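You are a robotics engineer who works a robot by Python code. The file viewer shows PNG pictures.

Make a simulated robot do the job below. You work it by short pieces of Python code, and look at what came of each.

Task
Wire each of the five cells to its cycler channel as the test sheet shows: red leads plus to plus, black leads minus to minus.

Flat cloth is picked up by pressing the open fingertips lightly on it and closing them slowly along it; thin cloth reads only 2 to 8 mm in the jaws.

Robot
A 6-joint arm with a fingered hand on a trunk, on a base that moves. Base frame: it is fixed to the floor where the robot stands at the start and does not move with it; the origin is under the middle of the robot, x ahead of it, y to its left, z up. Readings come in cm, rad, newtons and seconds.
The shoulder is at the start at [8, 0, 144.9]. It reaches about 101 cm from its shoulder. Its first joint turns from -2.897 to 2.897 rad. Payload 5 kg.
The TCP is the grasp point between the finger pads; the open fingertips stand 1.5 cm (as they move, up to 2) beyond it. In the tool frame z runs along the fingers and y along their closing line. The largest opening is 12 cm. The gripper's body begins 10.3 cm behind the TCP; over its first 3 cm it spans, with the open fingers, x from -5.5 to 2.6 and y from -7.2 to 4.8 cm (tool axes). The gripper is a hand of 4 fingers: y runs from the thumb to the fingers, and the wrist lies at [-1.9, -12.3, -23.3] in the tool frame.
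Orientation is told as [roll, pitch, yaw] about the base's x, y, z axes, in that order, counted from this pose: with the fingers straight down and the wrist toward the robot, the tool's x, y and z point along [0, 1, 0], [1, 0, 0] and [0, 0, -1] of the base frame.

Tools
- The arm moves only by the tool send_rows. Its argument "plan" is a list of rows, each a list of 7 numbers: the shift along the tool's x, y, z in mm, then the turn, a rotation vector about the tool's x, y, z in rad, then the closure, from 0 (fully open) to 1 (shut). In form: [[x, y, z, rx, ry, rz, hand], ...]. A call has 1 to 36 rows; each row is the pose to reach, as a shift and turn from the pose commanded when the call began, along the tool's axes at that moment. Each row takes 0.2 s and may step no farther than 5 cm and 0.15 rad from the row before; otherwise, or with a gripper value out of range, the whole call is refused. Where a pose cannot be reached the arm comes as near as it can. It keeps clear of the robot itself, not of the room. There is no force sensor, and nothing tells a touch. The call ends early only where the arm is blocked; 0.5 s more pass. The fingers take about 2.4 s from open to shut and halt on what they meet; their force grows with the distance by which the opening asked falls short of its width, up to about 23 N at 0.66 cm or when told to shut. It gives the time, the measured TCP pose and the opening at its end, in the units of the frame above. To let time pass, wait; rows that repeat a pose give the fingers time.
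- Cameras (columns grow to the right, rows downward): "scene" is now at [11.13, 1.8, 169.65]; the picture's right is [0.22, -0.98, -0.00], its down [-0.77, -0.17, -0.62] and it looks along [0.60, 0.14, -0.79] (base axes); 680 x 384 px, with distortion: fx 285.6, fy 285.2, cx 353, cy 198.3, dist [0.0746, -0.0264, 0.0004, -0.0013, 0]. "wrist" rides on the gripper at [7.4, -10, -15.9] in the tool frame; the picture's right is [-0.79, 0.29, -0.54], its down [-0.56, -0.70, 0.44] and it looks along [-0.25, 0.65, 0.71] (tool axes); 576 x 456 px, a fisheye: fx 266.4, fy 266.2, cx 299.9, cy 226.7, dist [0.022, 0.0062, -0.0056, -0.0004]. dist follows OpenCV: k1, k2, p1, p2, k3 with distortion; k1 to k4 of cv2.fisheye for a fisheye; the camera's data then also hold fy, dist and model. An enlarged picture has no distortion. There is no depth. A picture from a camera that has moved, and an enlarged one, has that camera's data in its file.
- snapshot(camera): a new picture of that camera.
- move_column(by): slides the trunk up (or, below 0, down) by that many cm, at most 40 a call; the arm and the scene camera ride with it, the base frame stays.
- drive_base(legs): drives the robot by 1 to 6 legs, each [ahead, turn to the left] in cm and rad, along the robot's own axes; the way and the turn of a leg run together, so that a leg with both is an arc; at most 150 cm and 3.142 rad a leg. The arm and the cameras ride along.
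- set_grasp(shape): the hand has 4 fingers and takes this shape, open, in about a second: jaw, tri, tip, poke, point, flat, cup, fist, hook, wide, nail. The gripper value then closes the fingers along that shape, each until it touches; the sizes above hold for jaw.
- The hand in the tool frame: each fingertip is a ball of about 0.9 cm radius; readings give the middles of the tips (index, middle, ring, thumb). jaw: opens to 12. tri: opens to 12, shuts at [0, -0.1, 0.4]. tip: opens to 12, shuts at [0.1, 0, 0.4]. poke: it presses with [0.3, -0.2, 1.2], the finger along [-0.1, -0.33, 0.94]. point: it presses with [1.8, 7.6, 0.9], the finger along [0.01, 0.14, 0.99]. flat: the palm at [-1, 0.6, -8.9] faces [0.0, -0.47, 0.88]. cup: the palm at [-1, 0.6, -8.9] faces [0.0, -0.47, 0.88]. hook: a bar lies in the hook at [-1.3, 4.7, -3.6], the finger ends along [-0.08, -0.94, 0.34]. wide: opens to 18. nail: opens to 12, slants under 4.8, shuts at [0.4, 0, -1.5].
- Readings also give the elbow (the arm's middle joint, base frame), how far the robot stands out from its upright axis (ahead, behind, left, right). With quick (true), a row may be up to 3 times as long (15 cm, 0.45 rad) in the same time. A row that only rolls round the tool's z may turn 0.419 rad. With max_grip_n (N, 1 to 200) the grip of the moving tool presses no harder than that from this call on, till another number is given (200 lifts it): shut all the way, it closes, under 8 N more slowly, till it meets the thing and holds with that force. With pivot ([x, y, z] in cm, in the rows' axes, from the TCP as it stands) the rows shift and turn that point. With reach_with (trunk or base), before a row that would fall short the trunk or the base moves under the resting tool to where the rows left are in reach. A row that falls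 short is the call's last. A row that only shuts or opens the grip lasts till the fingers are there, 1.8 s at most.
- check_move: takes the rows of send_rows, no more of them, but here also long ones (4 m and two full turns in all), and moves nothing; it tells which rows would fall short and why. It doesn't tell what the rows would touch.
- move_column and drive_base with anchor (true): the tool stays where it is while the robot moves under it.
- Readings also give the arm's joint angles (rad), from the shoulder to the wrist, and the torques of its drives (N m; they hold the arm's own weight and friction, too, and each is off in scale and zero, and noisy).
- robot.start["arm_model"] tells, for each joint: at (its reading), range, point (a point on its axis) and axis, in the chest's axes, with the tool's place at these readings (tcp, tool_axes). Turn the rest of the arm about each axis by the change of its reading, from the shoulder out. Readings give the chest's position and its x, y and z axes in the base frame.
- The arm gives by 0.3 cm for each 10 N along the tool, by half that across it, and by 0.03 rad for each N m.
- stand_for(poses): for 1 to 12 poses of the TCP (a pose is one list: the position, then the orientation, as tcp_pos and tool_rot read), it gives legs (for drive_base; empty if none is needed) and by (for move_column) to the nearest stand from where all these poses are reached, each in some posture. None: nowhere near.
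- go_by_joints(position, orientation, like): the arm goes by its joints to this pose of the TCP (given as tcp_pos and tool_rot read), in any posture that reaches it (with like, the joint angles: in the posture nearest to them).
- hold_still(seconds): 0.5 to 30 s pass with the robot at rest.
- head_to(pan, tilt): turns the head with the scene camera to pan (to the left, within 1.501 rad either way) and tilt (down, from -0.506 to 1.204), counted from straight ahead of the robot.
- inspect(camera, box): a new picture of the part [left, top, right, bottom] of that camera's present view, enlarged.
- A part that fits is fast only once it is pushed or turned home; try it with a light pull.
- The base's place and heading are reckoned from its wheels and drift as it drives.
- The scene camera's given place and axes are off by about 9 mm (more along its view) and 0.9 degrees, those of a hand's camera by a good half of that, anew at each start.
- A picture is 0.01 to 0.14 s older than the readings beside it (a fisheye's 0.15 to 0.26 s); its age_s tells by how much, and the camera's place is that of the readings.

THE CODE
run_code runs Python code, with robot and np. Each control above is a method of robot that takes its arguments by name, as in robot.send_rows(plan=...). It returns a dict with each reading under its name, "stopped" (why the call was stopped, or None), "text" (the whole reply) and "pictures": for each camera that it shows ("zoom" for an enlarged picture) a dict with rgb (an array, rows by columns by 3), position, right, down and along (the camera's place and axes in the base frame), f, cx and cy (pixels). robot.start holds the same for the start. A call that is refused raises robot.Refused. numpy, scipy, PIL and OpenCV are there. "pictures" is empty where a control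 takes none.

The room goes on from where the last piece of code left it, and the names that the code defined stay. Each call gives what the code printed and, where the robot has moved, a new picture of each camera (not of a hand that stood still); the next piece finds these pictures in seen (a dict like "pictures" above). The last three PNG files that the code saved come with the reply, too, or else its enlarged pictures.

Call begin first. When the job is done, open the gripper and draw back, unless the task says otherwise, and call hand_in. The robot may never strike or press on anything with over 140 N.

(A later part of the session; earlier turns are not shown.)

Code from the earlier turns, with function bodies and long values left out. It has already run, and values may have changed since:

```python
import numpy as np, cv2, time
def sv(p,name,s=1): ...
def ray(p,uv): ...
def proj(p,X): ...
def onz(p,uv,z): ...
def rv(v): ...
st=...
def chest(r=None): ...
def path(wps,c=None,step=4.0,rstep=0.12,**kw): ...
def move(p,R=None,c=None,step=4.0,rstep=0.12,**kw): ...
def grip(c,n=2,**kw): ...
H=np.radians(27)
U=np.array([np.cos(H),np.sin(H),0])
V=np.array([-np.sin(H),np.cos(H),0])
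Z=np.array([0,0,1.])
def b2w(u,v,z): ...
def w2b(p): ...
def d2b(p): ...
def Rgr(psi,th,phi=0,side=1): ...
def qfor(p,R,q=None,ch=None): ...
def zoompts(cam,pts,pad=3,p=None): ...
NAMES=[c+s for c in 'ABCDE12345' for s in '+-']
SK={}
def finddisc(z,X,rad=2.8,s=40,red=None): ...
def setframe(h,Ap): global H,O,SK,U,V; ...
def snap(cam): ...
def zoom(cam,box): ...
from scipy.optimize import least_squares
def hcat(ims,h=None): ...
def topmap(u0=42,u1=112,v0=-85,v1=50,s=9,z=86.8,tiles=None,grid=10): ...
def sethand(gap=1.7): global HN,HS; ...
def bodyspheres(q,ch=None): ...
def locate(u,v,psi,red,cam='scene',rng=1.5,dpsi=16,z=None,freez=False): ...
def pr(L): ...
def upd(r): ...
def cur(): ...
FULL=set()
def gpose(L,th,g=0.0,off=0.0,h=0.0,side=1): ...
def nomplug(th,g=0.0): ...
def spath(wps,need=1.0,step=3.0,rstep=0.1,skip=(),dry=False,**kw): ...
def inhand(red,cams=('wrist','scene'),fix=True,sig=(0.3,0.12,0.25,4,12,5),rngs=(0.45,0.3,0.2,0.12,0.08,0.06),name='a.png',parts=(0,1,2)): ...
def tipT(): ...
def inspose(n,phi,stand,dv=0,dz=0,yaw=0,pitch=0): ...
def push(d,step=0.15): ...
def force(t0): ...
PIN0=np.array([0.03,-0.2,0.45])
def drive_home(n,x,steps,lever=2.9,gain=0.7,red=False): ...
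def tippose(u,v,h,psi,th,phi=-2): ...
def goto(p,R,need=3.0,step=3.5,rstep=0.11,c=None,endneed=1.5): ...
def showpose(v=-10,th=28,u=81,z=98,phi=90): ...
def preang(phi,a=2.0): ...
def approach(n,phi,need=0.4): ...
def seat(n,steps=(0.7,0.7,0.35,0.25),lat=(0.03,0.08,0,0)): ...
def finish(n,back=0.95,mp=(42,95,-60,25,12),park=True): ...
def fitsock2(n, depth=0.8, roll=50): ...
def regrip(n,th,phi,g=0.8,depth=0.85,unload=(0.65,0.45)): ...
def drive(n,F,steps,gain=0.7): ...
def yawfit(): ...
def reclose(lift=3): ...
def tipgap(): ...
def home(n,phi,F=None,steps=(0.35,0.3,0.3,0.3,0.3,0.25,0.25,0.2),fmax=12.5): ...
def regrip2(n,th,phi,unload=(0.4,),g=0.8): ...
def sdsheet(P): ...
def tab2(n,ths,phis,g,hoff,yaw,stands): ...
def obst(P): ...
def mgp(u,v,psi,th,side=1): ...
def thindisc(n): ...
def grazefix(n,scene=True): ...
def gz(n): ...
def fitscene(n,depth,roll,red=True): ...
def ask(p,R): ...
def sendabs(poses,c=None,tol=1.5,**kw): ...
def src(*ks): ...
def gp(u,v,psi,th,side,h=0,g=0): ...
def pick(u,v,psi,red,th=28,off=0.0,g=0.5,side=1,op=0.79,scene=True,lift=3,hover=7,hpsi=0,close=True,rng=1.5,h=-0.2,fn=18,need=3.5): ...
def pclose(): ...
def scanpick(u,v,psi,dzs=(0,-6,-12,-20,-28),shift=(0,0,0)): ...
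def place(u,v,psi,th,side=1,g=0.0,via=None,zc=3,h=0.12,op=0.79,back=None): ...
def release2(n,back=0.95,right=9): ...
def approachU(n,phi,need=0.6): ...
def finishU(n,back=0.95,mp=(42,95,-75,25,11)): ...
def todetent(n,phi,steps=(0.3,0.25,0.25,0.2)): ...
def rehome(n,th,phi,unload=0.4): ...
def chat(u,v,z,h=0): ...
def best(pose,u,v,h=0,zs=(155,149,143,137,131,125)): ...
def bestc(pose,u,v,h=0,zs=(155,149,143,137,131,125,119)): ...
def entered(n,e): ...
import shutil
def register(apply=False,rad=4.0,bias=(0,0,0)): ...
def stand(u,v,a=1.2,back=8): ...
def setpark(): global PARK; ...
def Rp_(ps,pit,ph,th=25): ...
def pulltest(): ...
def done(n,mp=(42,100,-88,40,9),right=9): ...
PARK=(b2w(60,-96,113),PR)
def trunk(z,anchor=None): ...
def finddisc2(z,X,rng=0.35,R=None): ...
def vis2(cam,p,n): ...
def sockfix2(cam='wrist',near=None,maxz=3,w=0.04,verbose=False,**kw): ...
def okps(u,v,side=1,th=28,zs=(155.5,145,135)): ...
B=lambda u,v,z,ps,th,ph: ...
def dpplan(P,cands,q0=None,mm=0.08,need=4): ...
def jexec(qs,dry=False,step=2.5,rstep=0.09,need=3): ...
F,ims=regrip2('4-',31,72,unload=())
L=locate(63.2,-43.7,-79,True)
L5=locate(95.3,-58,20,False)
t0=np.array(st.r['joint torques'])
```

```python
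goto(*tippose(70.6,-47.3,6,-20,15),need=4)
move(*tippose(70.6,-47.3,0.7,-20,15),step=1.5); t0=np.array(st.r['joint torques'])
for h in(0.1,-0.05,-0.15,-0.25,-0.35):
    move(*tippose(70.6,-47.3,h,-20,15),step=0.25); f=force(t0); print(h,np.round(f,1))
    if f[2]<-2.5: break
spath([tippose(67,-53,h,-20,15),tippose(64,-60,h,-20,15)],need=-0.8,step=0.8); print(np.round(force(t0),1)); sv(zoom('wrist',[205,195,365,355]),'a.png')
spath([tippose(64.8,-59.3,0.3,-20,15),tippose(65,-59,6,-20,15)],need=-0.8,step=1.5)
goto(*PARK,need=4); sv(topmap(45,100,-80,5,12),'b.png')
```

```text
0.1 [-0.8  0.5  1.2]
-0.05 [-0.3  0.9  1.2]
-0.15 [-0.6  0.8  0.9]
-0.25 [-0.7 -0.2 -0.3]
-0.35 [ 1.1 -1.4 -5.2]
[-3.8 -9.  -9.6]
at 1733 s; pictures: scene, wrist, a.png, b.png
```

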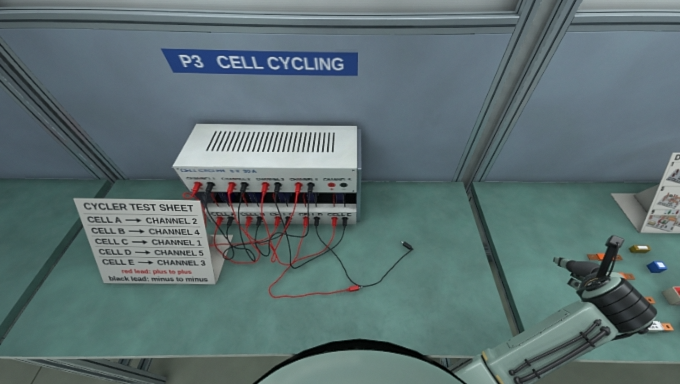

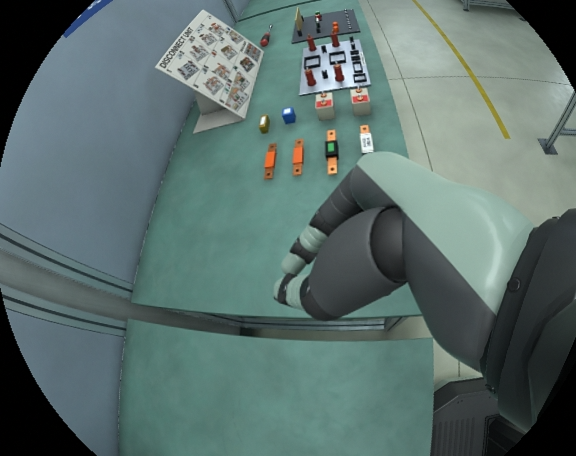

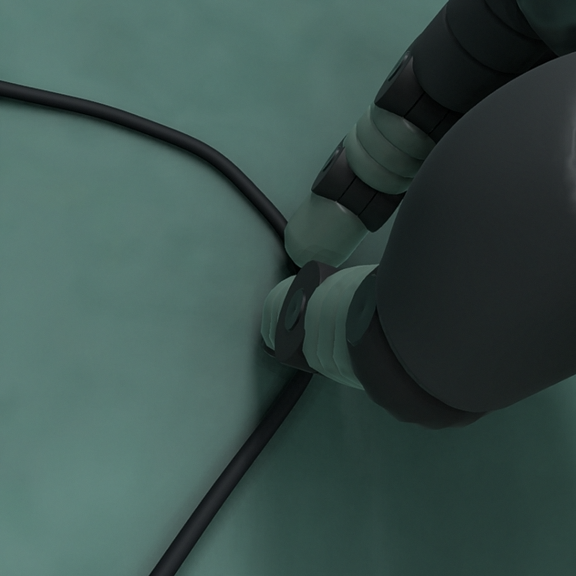

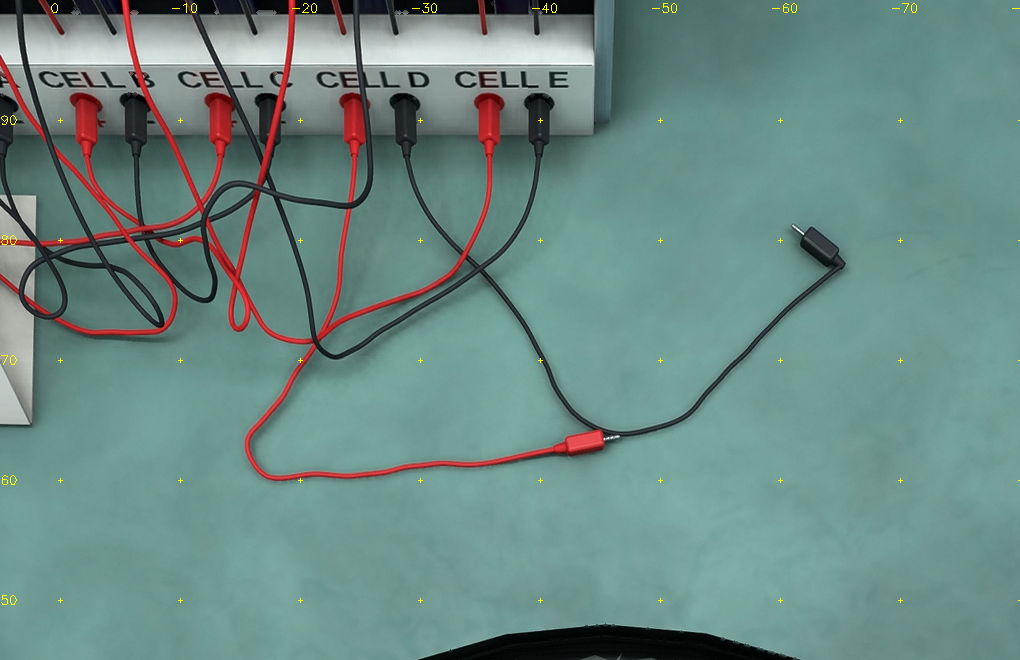

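```python
print([ '%.2f'%qfor(*tippose(u,v,h,-25,15))[1] for u,v,h in[(61.5,-50.5,6),(61.5,-50.5,0),(71,-48,0)]])
goto(*tippose(61.8,-50.8,5,-25,15),need=3.5); move(*tippose(61.8,-50.8,0.7,-25,15),step=1.5); t0=np.array(st.r['joint torques'])
for h in(0.1,-0.05,-0.15,-0.25):
    move(*tippose(61.8,-50.8,h,-25,15),step=0.25); f=force(t0); print(h,np.round(f,1))
    if f[2]<-1.5: break
spath([tippose(66,-49.5,h+0.07,-25,15),tippose(71,-47,h+0.07,-25,15)],need=-0.8,step=0.8); print(np.round(force(t0),1))
spath([tippose(70.5,-47,0.5,-25,15),tippose(70,-47,6,-25,15)],need=-0.8,step=1.5)
goto(*PARK,need=4); sv(topmap(50,95,-75,-10,12),'b.png')
```

```text
['0.10', '0.24', '0.29']
0.1 [ 0.5 -0.1  0. ]
-0.05 [-0.2 -0.1  0.3]
-0.15 [ 0.9 -1.  -2.7]
[0.9 3.1 0.7]
at 1751 s; pictures: scene, wrist, b.png
```

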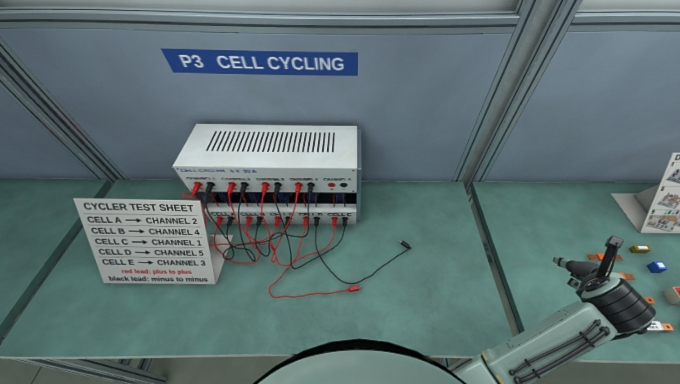

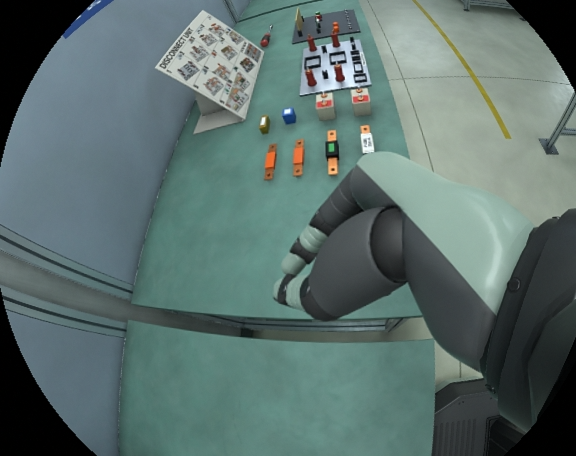

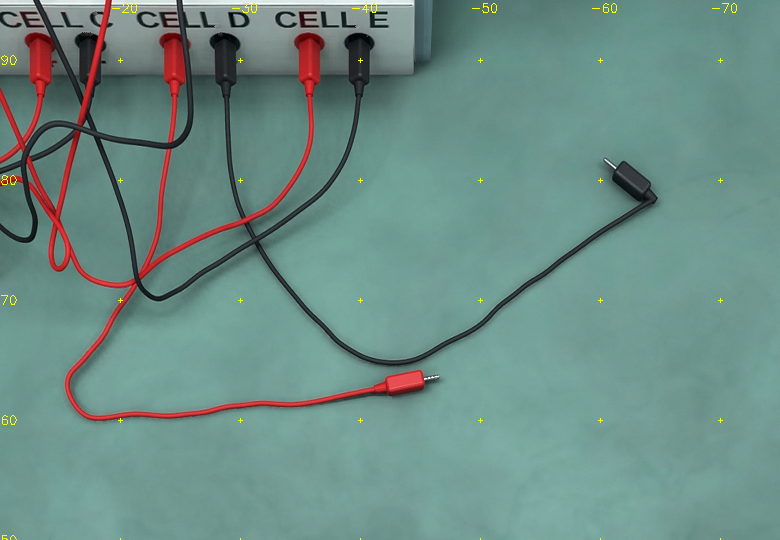

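```python
L=locate(63.1,-43.7,-79,True); pr(L); L5=locate(80,-62.5,50,False); pr(L5)
st.pl=(np.array([0.4,-0.25,1.15]),nomplug(27)[1])
T={'R3':gpose(L,28,0.5),'R3h':gpose(L,28,0.5,0,3),'R3s':gpose(L,28,5.5),'K5':gpose(L5,28,0.5),'5+':inspose('5+',72,0),'5-':inspose('5-',72,0),'show':showpose(-44,28,81.5,115.5)}
for (u,v) in[(14,-16),(18,-16),(20,-20),(20,-12),(17,-10)]: print((u,v),' '.join(k+':'+best(p,u,v,0,(155.4,149,143,137,131)) for k,p in T.items()))
```

```text
plug u 63.01 v -43.71 psi -78.7 dz -0.00 sc 1.00 [117] inl 0.97
plug u 79.78 v -62.55 psi 50.6 dz -0.00 sc 0.89 [108] inl 0.99
(14, -16) R3:0.10@155 R3h:0.14@155 R3s:0.05@155 K5:0.91@137 5+:0.32@155 5-:0.34@155 show:0.18@155
(18, -16) R3:0.16@155 R3h:0.11@155 R3s:0.10@155 K5:0.84@143 5+:0.23@155 5-:0.25@155 show:0.08@155
(20, -20) R3:0.11@155 R3h:0.03@155 R3s:0.04@155 K5:0.73@149 5+:0.20@155 5-:0.20@155 show:0.03@155
(20, -12) R3:0.23@155 R3h:0.16@155 R3s:0.15@155 K5:0.85@137 5+:0.21@155 5-:0.23@155 show:0.07@155
(17, -10) R3:0.21@155 R3h:0.21@155 R3s:0.18@155 K5:0.81@131 5+:0.28@155 5-:0.33@155 show:0.21@155
at 1751 s; pictures: 4384_zoom.png, 4386_zoom.png
```

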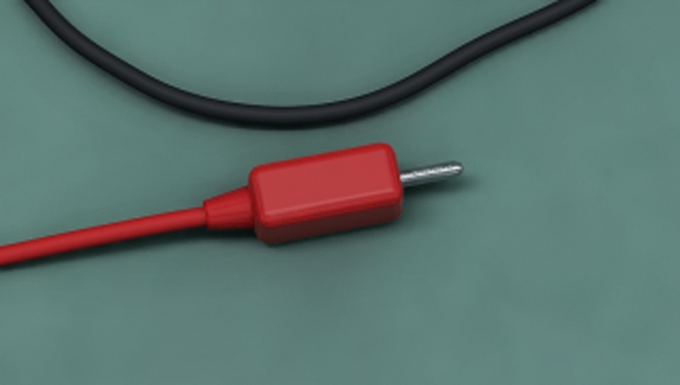

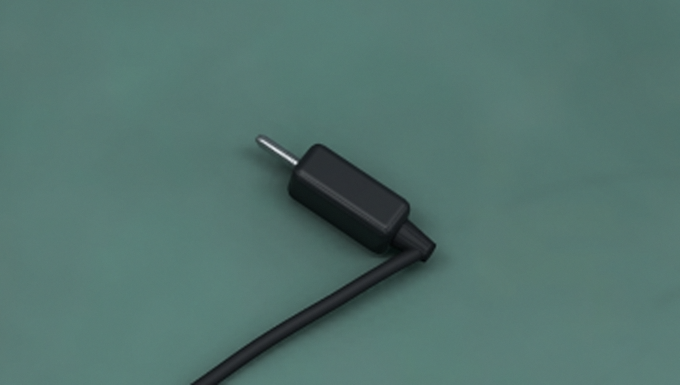

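```python
def register2(apply=False):
    st.spose=None; p=snap('scene'); obs=[]
    ns=[n for n in NAMES if vis2('scene',p,n)]
    for g in dict.fromkeys(n[0] for n in ns):
        gg=[n for n in ns if n[0]==g]; z=zoompts('scene',[SK[n]+V*a+Z*b for n in gg for a in(-2.2,2.2) for b in(-2.2,2.2)],pad=1,p=p)
        for n in gg:
            D=finddisc2(z,SK[n],rng=0.6)
            if D is not None and D['inl']>0.5 and D['ev']>5: obs.append((n,np.array(z['position']),ray(z,D['uv'])))
    c=SK['4+'].copy()
    def f(x):
        R=rv(Z*x[2]/30); out=[]
        for n,o,d in obs:
            w=c+R@(SK[n]-c)+U*x[0]+V*x[1]+Z*x[3]-o; out.append(w-d*(w@d))
        return np.concatenate(out+[[x[3]*1.0]])
    x=least_squares(f,np.zeros(4),loss='soft_l1',f_scale=0.03).x
    print('reg2',len(obs),'du %.2f dv %.2f yaw %.2f deg dz %.2f'%(x[0],x[1],np.degrees(x[2]/30),x[3]),'rms mm %.2f'%(f(x).std()*10))
    if apply:
        a=x[2]/30; setframe(H+a,c+rv(Z*a)@(SK['A+']-c)+U*x[0]+V*x[1]); print('base at',w2b(chest()[0]))
def register5():
    st.spose=None; z=zoompts('scene',[SK[n]+V*a+Z*b for n in('5+','5-') for a in(-4,4) for b in(-4,4)],pad=1); ds=[]
    for n in('5+','5-'):
        X=finddisc(z,SK[n],rad=4,red=n[1]=='+')
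        if X is not None: ds.append(onz(z,proj(z,X),SK[n][2])-SK[n])
    d=np.mean(ds,0); print('reg5',len(ds),d2b(d)); setframe(H,SK['A+']+d)
register2()
stand(17,-10); register5(); register2(True); register2(True); setpark(); print(w2b(cur()[0])); sv(topmap(50,95,-75,-10,10),'b.png')
```

```text
reg2 20 du -0.08 dv -0.01 yaw -0.01 deg dz 0.14 rms mm 0.20
[[-8.0, 0.0], [0.0, -1.2], [-36.54, 0.0], [0.0, 1.2], [23.46, 0.0]]
odometry [ 16.864 -10.94  155.152]
reg5 2 [-0.403 -0.689  0.   ]
reg2 19 du -0.07 dv 0.06 yaw -0.10 deg dz 0.13 rms mm 0.19
base at [ 17.311 -10.436 155.152]
reg2 19 du 0.00 dv -0.00 yaw -0.00 deg dz 0.13 rms mm 0.19
base at [ 17.311 -10.436 155.152]
[ 61.981 -63.377 112.892]
at 1763 s; pictures: scene, wrist, b.png
```

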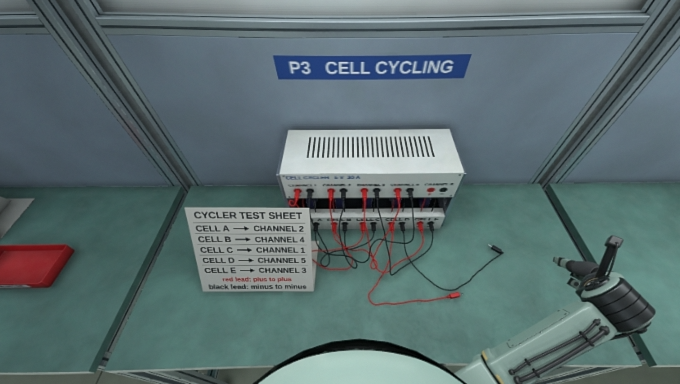

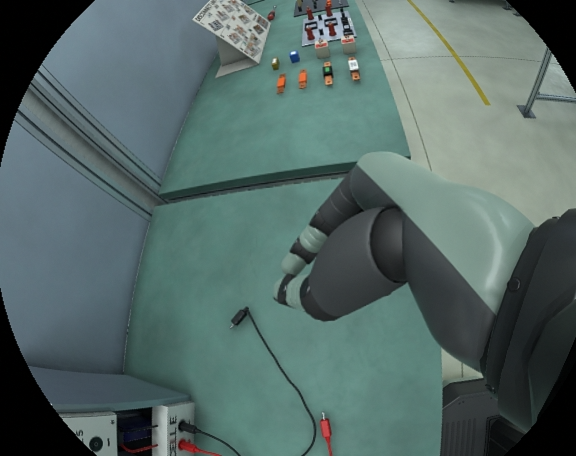

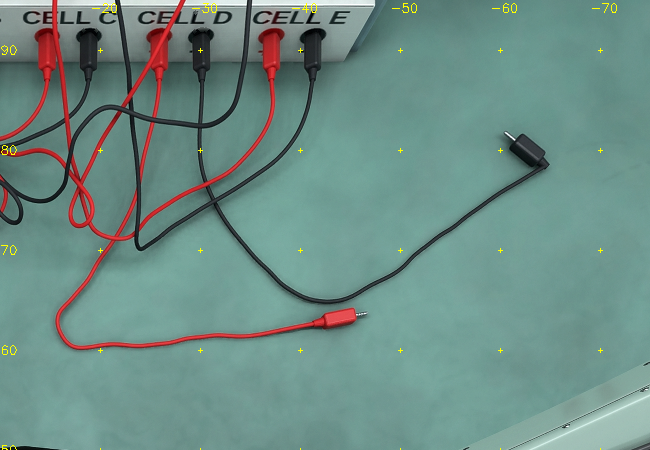

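```python
def plugclear(q):
    S,nm=bodyspheres(q); best=(99,)
    for n in FULL:
        P=np.array([SK[n]-U*t for t in np.linspace(0.5,4.5,5)]); d=np.linalg.norm(S[:,None,:3]-P[None],axis=2).min(1)-S[:,3]-0.9; i=d.argmin()
        if d[i]<best[0]: best=(round(float(d[i]),1),n,nm[i])
    return best
L=locate(63,-43.7,-79,True); pr(L)
for g,h,dp in((0.5,0,0),(0.5,3,0),(5.5,0,0),(0.5,7,15)):
    p,R=gpose(L,28,g,0,h); q,m=qfor(p,rv(Z*np.radians(dp))@R); print(g,h,'%.2f'%m,plugclear(q))
pick(L['u'],L['v'],L['psi'],True,th=28,hpsi=15,close=False,h=0.6)
```

```text
plug u 63.08 v -43.74 psi -78.6 dz -0.00 sc 1.00 [113] inl 1.00
0.5 0 0.22 (6.4, '4-', 'wrist')
0.5 3 0.19 (5.8, '4+', 'wrist')
5.5 0 0.18 (7.3, '4+', 'wrist')
0.5 7 0.23 (9.9, '4+', 'wrist')
plug u 63.07 v -43.74 psi -78.5 dz -0.00 sc 1.00 [113] inl 1.00
margin 0.22 {'bench': (2.5, 'ring'), 'cycler': (11.2, 'wrist'), 'wall': (33.7, 'wrist'), 'sheet': (23.9, 'wrist'), 'strut': (30.7, 'wrist')}
plug u 63.22 v -43.76 psi -79.0 dz -0.00 sc 0.46 [57] inl 0.97
plug u 63.24 v -43.71 psi -79.2 dz -0.00 sc 0.74 [73] inl 0.93
press [-0.1  1.1  1.8]
at bench, err mm [-0.667 -0.477 -0.334]
at 1770 s; pictures: scene, wrist, a.png
```

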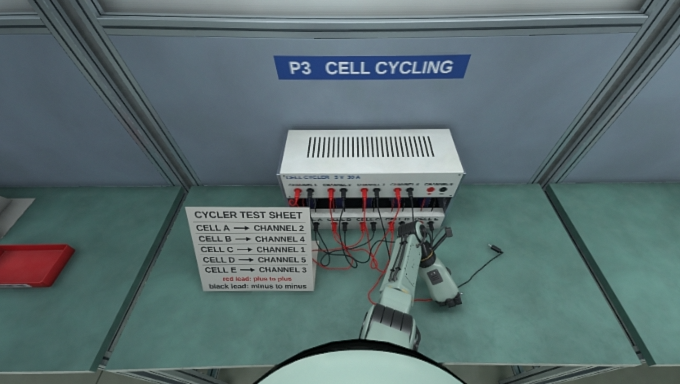

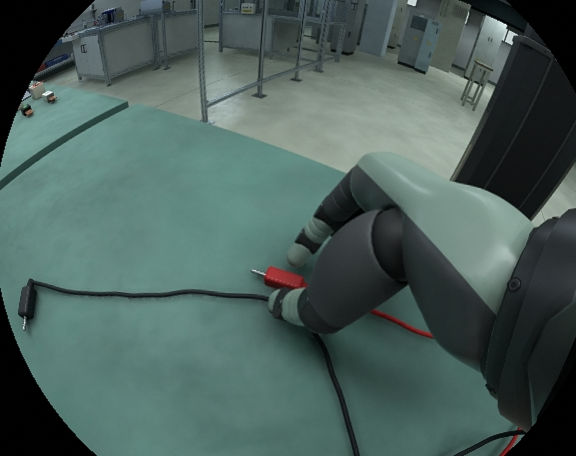

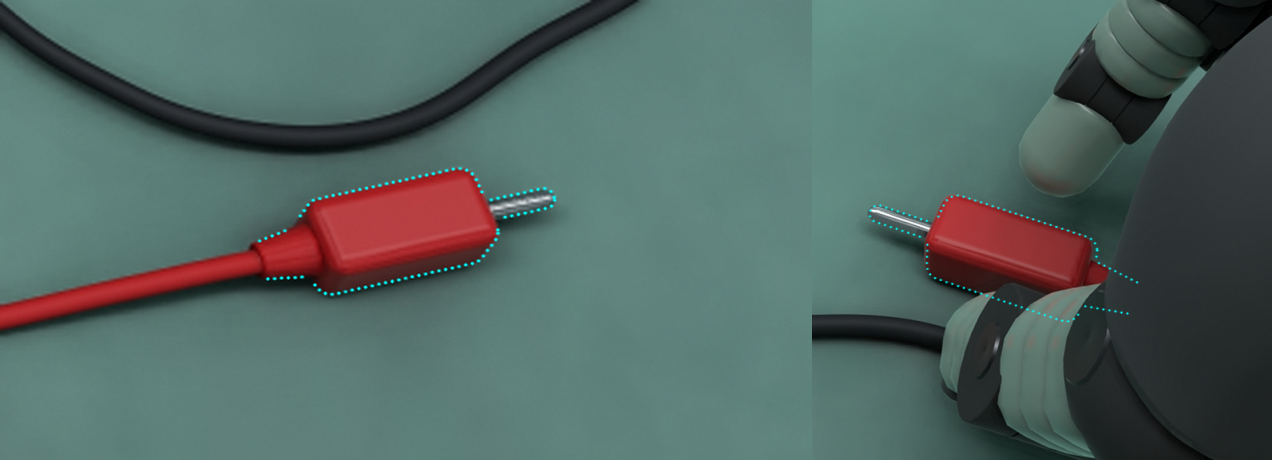

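```python
L=st.L; move(*gpose(L,28,6.2,0.3,0.7),step=1.0); t0=np.array(st.r['joint torques'])
for h in(0.25,0.12,0.0,-0.1):
    move(*gpose(L,28,6.2,0.3,h),step=0.25); f=force(t0); print(h,np.round(f,1))
    if f[2]<-1.5: break
i0=zoom('wrist',[220,205,355,340])
path([gpose(L,28,3.5,0.1,h+0.08),gpose(L,28,0.5,0.0,h+0.08)],step=0.5); print(np.round(force(t0),1)); i1=zoom('wrist',[220,205,355,340])
L2=locate(L['u'],L['v'],L['psi'],True,cam='wrist',rng=0.5,dpsi=4); pr(L2); sv(hcat([i0,i1],460),'a.png')
```

```text
0.25 [-0.3 -1.3 -0.7]
0.12 [-0.2 -2.1 -1.3]
0.0 [-1.2 -2.2 -3.9]
[ 0.1 -2.3 -0.5]
plug u 63.27 v -43.87 psi -79.0 dz -0.00 sc 0.87 [77] inl 0.96
at 1777 s; pictures: scene, wrist, a.png
```

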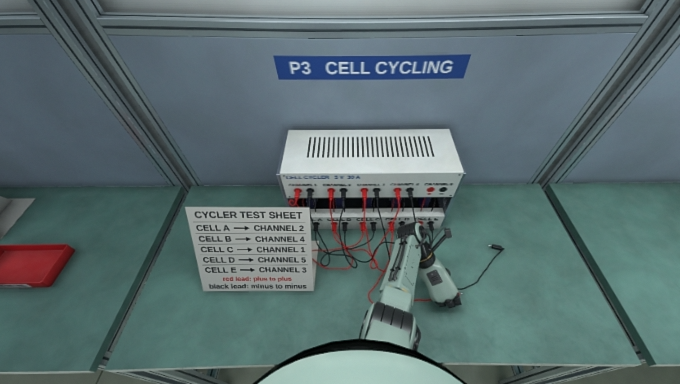

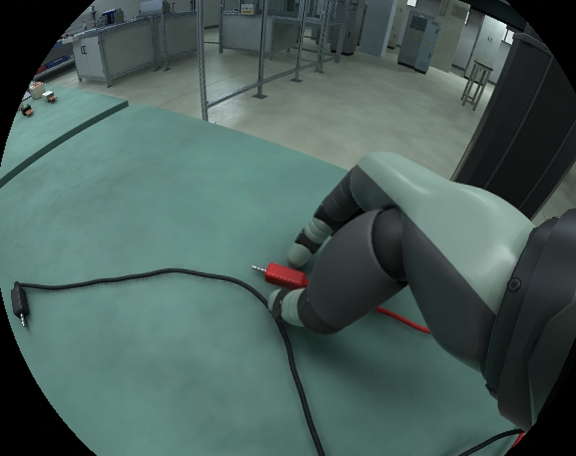

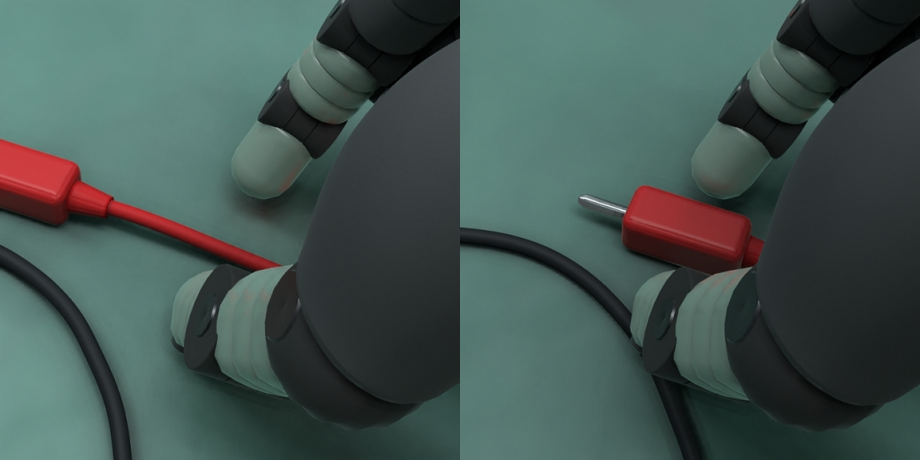

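```python
t0=st.t0 if hasattr(st,'t0') else None
move(*gpose(L2,28,0.5,0,-0.18),step=0.3)
print('force',force(st.t0))
z0=zoom('wrist',[200,180,400,380])['rgb']
im=pclose(); print(tipgap())
sv(hcat([z0,im],500),'a.png')
```

```text
force [-5.3   -1.13   2.784]
gap 0.4 0.28 [0.15, 0.96, 0.59] [-0.15, -1.84, 0.36]
yaw in pinch -4.5 score 69 c [ 0.354 -0.601  1.047]
2.8
at 1780 s; pictures: scene, wrist, a.png
```

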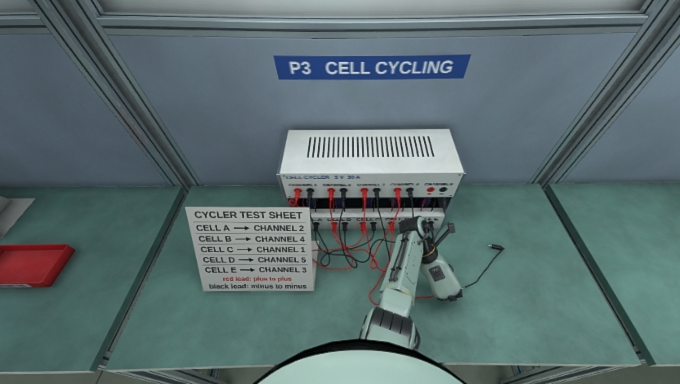

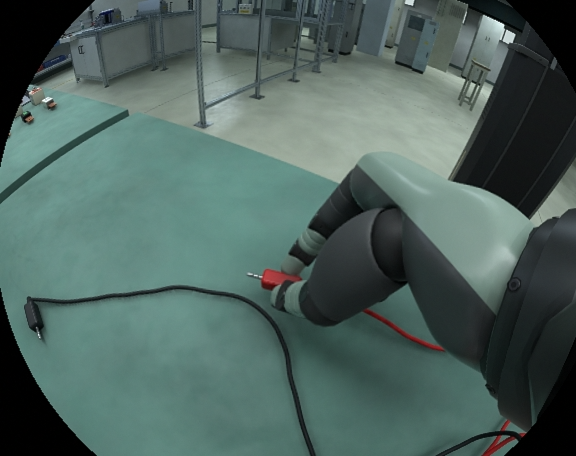

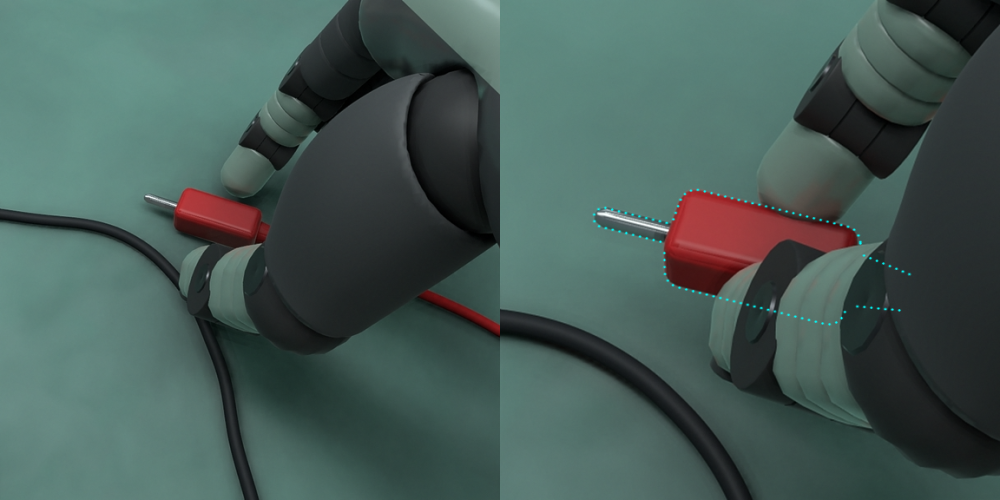

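```python
wps=[gp(65,-43,-50,28,1,6),gp(68,-42,-10,28,1,10),(b2w(73,-42,105),Rgr(0,28,55)),showpose(-40,28,81.5,115.5)]
print(spath(wps,dry=True))
for v in (-44,-40,-36,-33):
    wps=[gp(65,-43,-50,28,1,6),gp(68,-42,-10,28,1,10),(b2w(73,-42,105),Rgr(0,28,55)),showpose(v,28,81.5,115.5)]
    print(v,spath(wps,dry=True))
print(SK['5+'],SK['5-'],w2b(SK['5+']) if len(SK['5+'])==3 else None)
```

```text
31 (np.float64(0.11116494323872206), np.float64(0.1271452570319287)) {'bench': (3.5, 'tips', 0), 'cycler': (6.4, 'tips', 30), 'wall': (28.9, 'tips', 30), 'sheet': (22.5, 'wrist', 3), 'strut': (29.3, 'wrist', 3)}
None
31 (np.float64(0.14119317603237436), np.float64(0.22114143583510026)) {'bench': (3.5, 'tips', 0), 'cycler': (6.4, 'tips', 30), 'wall': (28.9, 'tips', 30), 'sheet': (22.5, 'wrist', 3), 'strut': (29.3, 'wrist', 3)}
-44 None
31 (np.float64(0.11116494323872206), np.float64(0.1271452570319287)) {'bench': (3.5, 'tips', 0), 'cycler': (6.4, 'tips', 30), 'wall': (28.9, 'tips', 30), 'sheet': (22.5, 'wrist', 3), 'strut': (29.3, 'wrist', 3)}
-40 None
31 (np.float64(0.09046576871390255), np.float64(0.1271452570319287)) {'bench': (3.5, 'tips', 0), 'cycler': (6.4, 'tips', 30), 'wall': (28.9, 'tips', 30), 'sheet': (22.5, 'wrist', 3), 'strut': (29.3, 'wrist', 3)}
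-36 None
31 (np.float64(0.08687633577031928), np.float64(0.1271452570319287)) {'bench': (3.5, 'tips', 0), 'cycler': (6.4, 'tips', 30), 'wall': (28.9, 'tips', 30), 'sheet': (22.5, 'wrist', 3), 'strut': (29.3, 'wrist', 3)}
-33 None
[ 96.243   8.934 109.688] [ 98.093   5.388 109.688] [ 89.   -36.04 109.69]
at 1780 s; pictures: none, as the robot has not moved
```

```python
wps=[gp(65,-43,-50,28,1,6),gp(68,-42,-10,28,1,10),(b2w(73,-42,105),Rgr(0,28,55))]
spath(wps); print(tipgap()); s1=snap('scene')['rgb'] if isinstance(snap('scene'),dict) else None
```

```text
2.7
at 1785 s; pictures: scene, wrist
```

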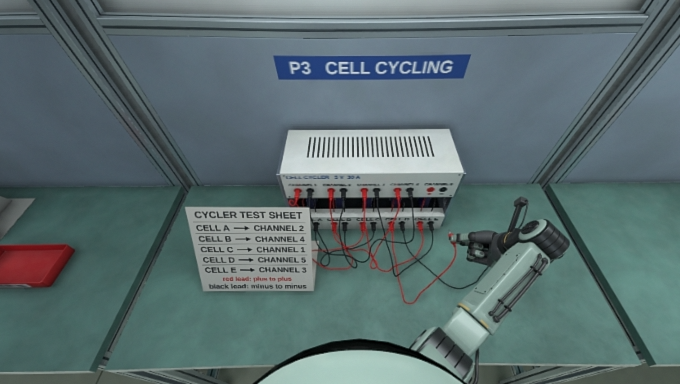

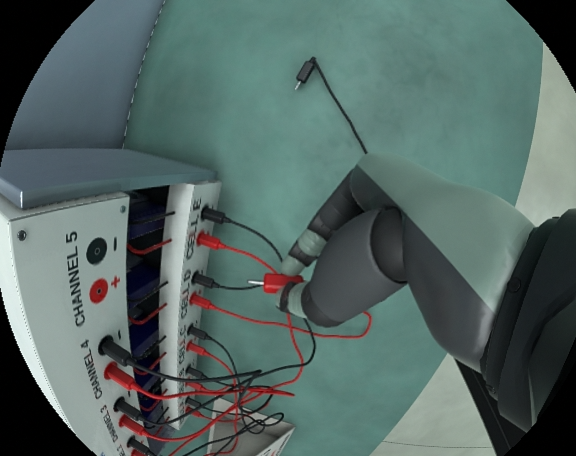

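```python
spath([showpose(-38,28,81.5,115.5)]); print(tipgap())
inhand(True,sig=(0.3,0.15,0.3,4,12,8),name='b.png')
```

```text
2.54
fix [(6, [-1.0, 1.6, -0.8], 0.02), (5, [1.1, 0.6, -1.2], 0.03)]
inhand c [ 0.206 -0.529  1.211] th 28.9 yaw -16.1 roll -5.4 tip [ 2.722 -1.36   2.597] [83, 84] inl 0.67
at 1787 s; pictures: scene, wrist, b.png
```

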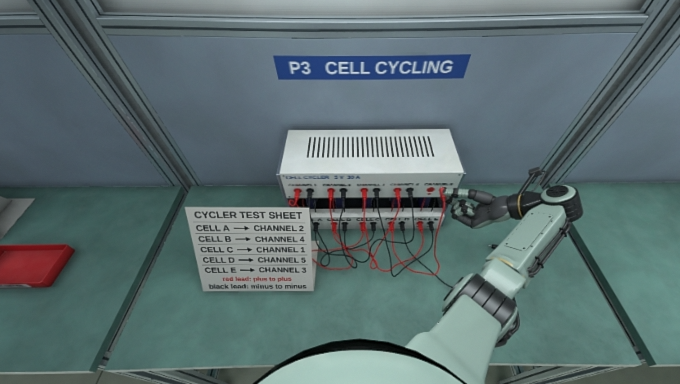

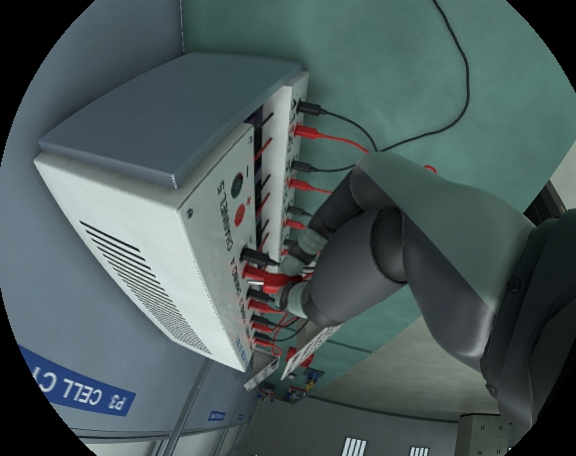

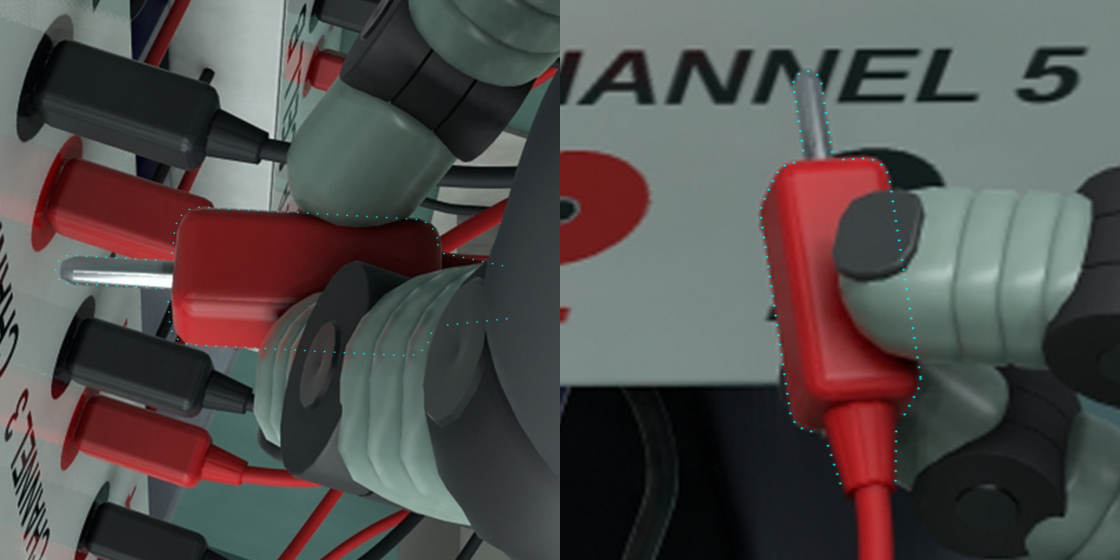

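```python
print(st.r['fingertips'], tipgap())
upd(robot.hold_still(seconds=0.5)); print(st.r['fingertips'], tipgap())
inhand(True,sig=(0.3,0.15,0.3,4,12,8),name='b.png')
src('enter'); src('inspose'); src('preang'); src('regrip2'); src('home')
```

```text
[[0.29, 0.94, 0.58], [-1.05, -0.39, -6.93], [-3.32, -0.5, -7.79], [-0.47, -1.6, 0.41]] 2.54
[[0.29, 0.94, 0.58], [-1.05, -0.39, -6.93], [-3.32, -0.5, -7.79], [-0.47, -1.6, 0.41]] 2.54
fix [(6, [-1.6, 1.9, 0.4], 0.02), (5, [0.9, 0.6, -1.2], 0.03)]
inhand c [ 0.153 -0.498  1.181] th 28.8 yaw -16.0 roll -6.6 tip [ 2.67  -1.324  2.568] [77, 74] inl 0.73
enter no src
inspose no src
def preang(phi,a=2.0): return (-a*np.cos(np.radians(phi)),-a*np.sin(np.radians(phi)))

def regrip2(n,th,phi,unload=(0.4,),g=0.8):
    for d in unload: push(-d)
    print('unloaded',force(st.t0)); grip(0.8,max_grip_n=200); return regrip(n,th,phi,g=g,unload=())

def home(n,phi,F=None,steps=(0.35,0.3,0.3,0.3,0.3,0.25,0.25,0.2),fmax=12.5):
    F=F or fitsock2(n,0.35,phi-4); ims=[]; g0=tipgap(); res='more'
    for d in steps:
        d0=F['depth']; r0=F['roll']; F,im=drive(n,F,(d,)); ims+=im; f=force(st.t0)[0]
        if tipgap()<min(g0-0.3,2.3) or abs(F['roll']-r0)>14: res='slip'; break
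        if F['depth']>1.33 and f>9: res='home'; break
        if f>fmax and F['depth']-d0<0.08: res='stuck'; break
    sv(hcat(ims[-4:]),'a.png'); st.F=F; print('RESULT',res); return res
at 1788 s; pictures: scene, wrist, b.png
```

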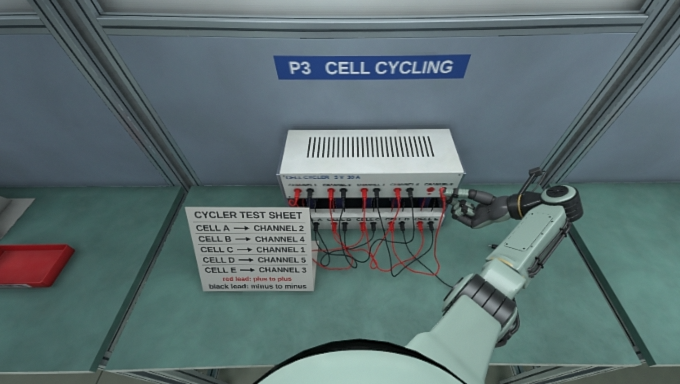

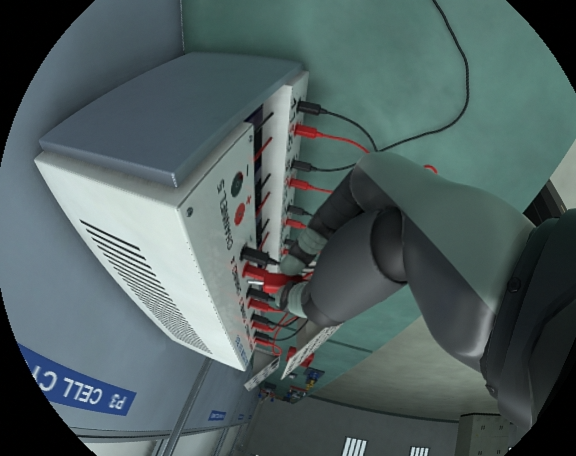

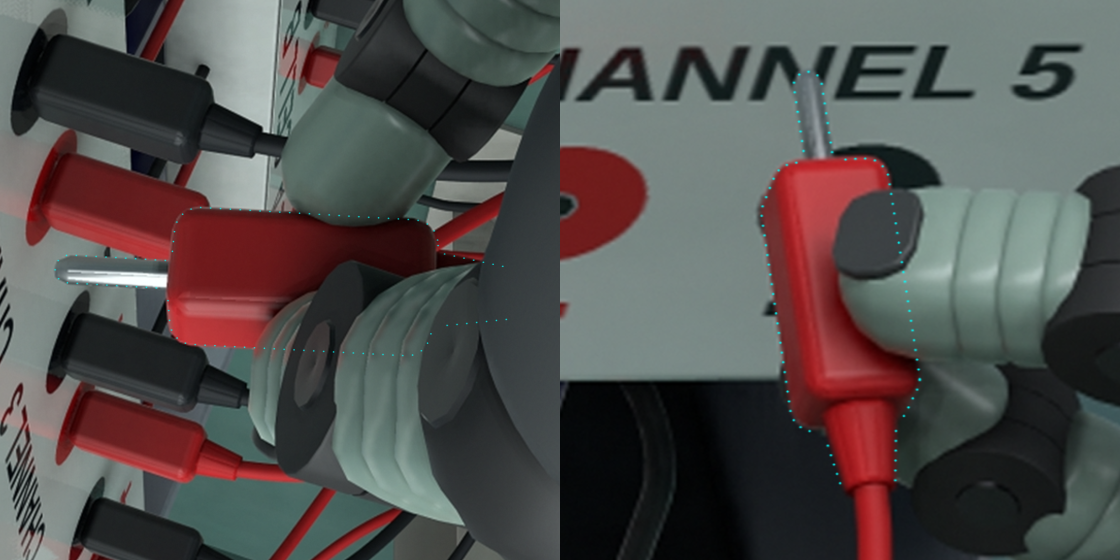

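```python
n='5+'
for phi in (65,72,80,90):
    an=preang(phi)
    print(phi); spath([inspose(n,phi,2.0,dv=-3,dz=1.5,yaw=an[0],pitch=an[1]),inspose(n,phi,0.7,yaw=an[0],pitch=an[1]),inspose(n,phi,-0.9)],need=0.6,step=2,dry=True)
```

```text
65
9 (np.float64(0.08957937498024515), np.float64(0.0911712058566212)) {'bench': (20.8, 'tips', 8), 'cycler': (1.4, 'tips', 8), 'wall': (22.6, 'cam', 8), 'sheet': (37.6, 'tips', 7), 'strut': (44.9, 'tips', 7)}
72
8 (np.float64(0.09456542889284436), np.float64(0.08712045156279302)) {'bench': (20.4, 'tips', 7), 'cycler': (1.4, 'tips', 7), 'wall': (22.6, 'cam', 7), 'sheet': (37.7, 'tips', 6), 'strut': (45.1, 'tips', 6)}
80
7 (np.float64(0.09655844784204981), np.float64(0.09478865125094948)) {'bench': (19.7, 'index', 6), 'cycler': (1.4, 'tips', 6), 'wall': (22.6, 'cam', 6), 'sheet': (37.9, 'tips', 5), 'strut': (45.3, 'tips', 5)}
90
Traceback (most recent call last):
  File "code263", line 4, in <module>
    print(phi); spath([inspose(n,phi,2.0,dv=-3,dz=1.5,yaw=an[0],pitch=an[1]),inspose(n,phi,0.7,yaw=an[0],pitch=an[1]),inspose(n,phi,-0.9)],need=0.6,step=2,dry=True)
                ~~~~~^^^^^^^^^^^^^^^^^^^^^^^^^^^^^^^^^^^^^^^^^^^^^^^^^^^^^^^^^^^^^^^^^^^^^^^^^^^^^^^^^^^^^^^^^^^^^^^^^^^^^^^^^^^^^^^^^^^^^^^^^^^^^^^^^^^^^^^^^^^^^^^
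Exception: path not reachable None
at 1788 s; pictures: none, as the robot has not moved
```

```python
e=approachU(n,72); shutil.copy('a.png','b.png'); print(e,force(st.t0),tipgap(),entered(n,e))
```

```text
refit x mm [0.09 0.12 0.84] tip shift [ 0.49  0.79 -0.26] [78] inl 0.85
  tip err mm [-7.35 -1.06 -0.74] ang [-1.7 -2.8] 5+5-E+E- rms 0.01
  refit x mm [ 0.04 -0.15 -0.01] tip shift [-0.03 -0.15  0.07] [80] inl 0.89
  tip err mm [-2.68 -0.78  0.39] ang [-0.6 -1.8] 5+5-E+E- rms 0.01
  tip err mm [-1.17  0.97  0.59] ang [-0.7 -1.8] 5+5-E+E- rms 0.02
  tip err mm [-2.99 -0.41 -0.74] ang [-0.6 -1.8] 5+5-E+E- rms 0.02
  tip err mm [-2.29 -0.32  0.14] ang [-0.6 -1.8] 5+5-E+E- rms 0.02
  refit x mm [-0.2  -0.12 -0.32] tip shift [-0.35 -0.32  0.05] [51] inl 0.90
entered [ 3.734 -0.143  0.015] [-0.27  -1.533] F [1.956 0.04  1.794]
[ 3.734 -0.143  0.015] [1.955 0.039 1.793] 2.67 True
at 1796 s; pictures: scene, wrist, a.png, b.png
```

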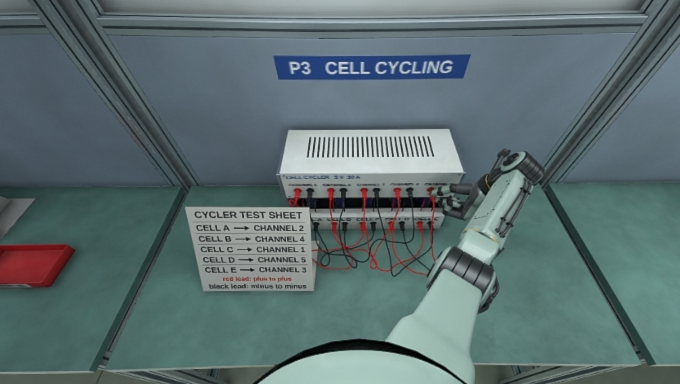

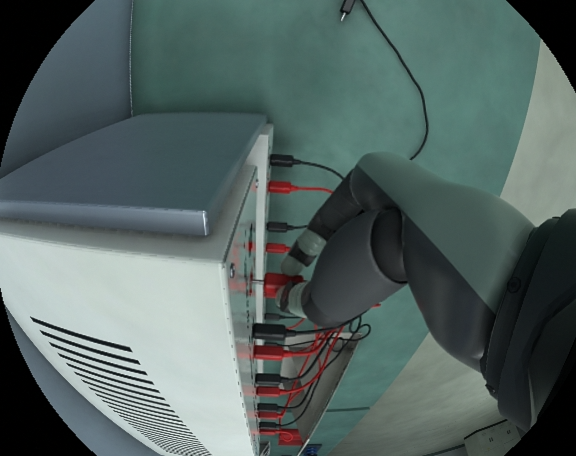

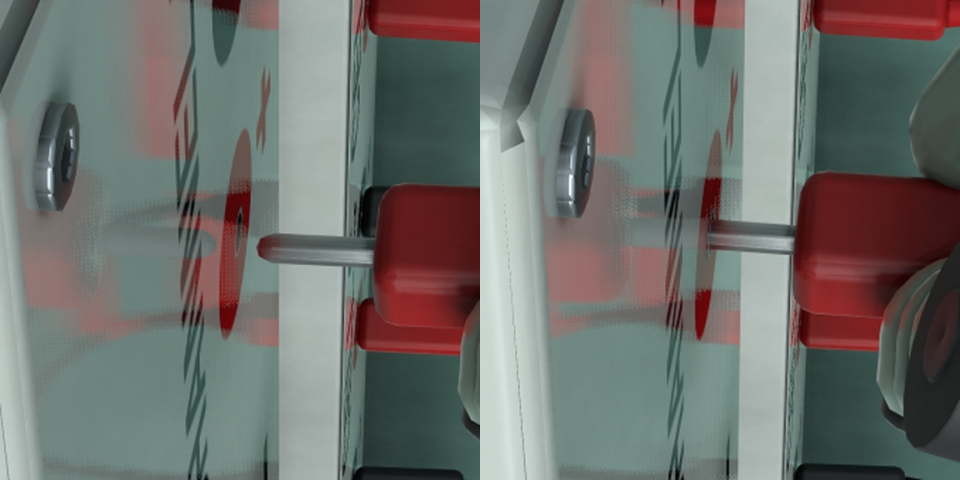

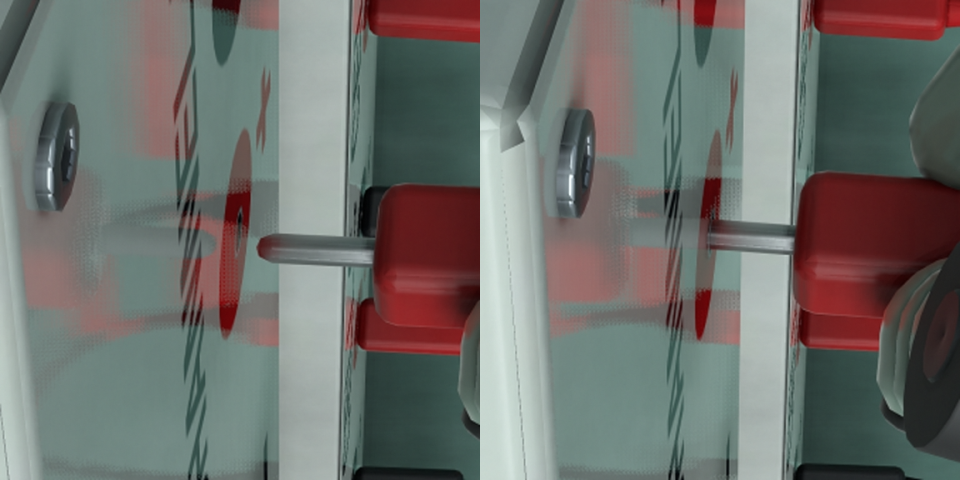

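```python
print(todetent(n,72))
```

```text
5+ depth mm 3.7 tilt 1.2 roll 64.2 [47] inl 1.00
   5+ depth mm 4.5 tilt -0.8 roll 66.3 [41] inl 0.95
   push 0.3 lat [-0.2 -0.5] F [4.3 1.1 0.8] 3 [0.22, 1.07, 0.58] [-0.53, -1.42, 0.32]
   5+ depth mm 6.7 tilt -0.8 roll 65.1 [43] inl 0.98
   push 0.25 lat [ 0.5 -0.1] F [4.  0.7 1.5] 2 [0.22, 1.07, 0.58] [-0.53, -1.42, 0.32]
   5+ depth mm 7.8 tilt -1.3 roll 66.8 [42] inl 1.00
   push 0.25 lat [ 0.5 -0.1] F [6.  1.2 0.7] 2 [0.22, 1.14, 0.65] [-0.53, -1.42, 0.32]
gap 2.67 2.5599999999999996
0.7788295280625352
at 1798 s; pictures: scene, wrist, a.png
```

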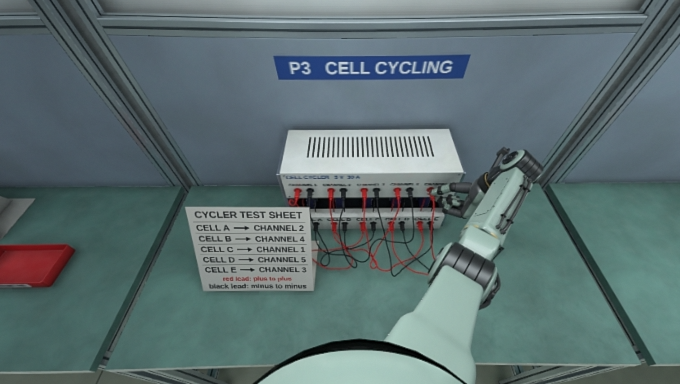

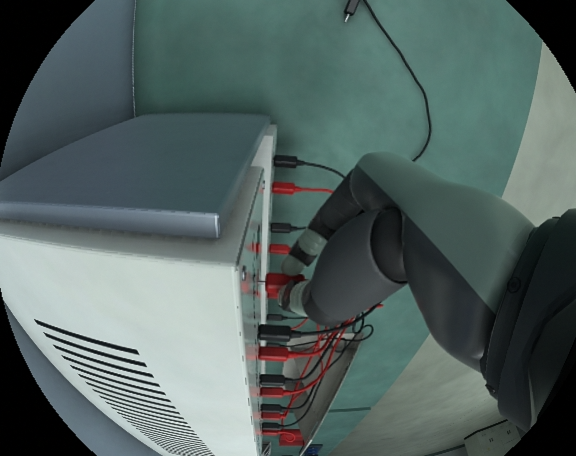

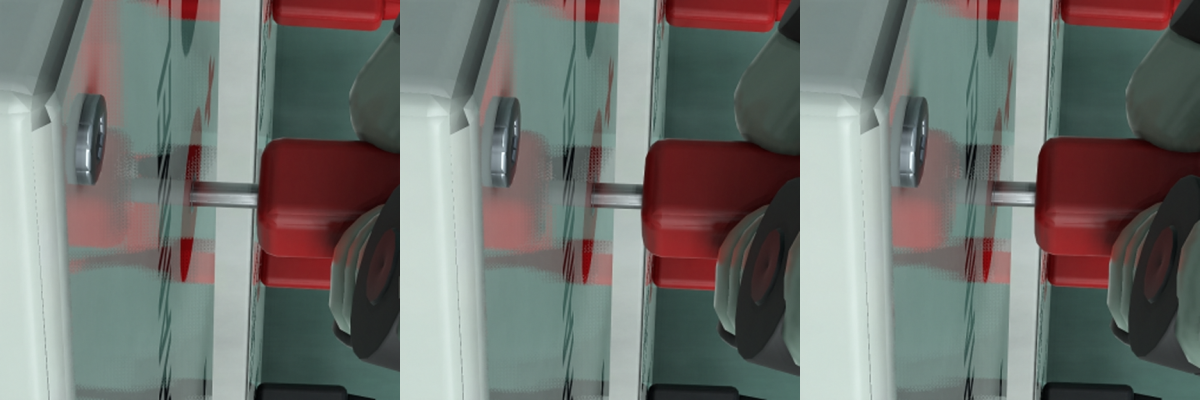

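```python
print(rehome(n,31,72,unload=0.3))
```

```text
unloaded [2.951 0.066 1.968]
unloaded [-0.889 -0.653  0.942]
   5+ depth mm 8.3 tilt -0.5 roll 67.6 [62] inl 0.98
regrip err [ 0.647 -0.028 -0.147]
   5+ depth mm 8.1 tilt -2.2 roll 68.1 [71] inl 1.00
2.62 [ 0.56  -0.208  0.713]
   5+ depth mm 8.1 tilt -3.1 roll 66.5 [70] inl 0.80
   push 0.35 lat [0.5 0.6] F [4.2 0.  3.3] 4 [0.23, 1.3, 0.49] [-0.18, -1.4, 0.3]
   5+ depth mm 8.2 tilt -2.3 roll 68.0 [70] inl 0.99
   push 0.3 lat [0.8 0.7] F [11.1  2.2  1.4] 4 [0.23, 1.3, 0.49] [-0.18, -1.4, 0.3]
   5+ depth mm 9.2 tilt -1.6 roll 67.8 [69] inl 0.99
   push 0.3 lat [0.5 0.6] F [13.6  1.7  3.1] 4 [0.23, 1.3, 0.49] [-0.18, -1.4, 0.3]
   5+ depth mm 13.6 tilt -0.4 roll 69.4 [62] inl 0.97
   push 0.3 lat [0.3 0.4] F [12.2  2.2  2.8] 4 [0.23, 1.3, 0.49] [0.04, -1.43, 0.36]
RESULT home
home
at 1809 s; pictures: scene, wrist, b.png, a.png
```

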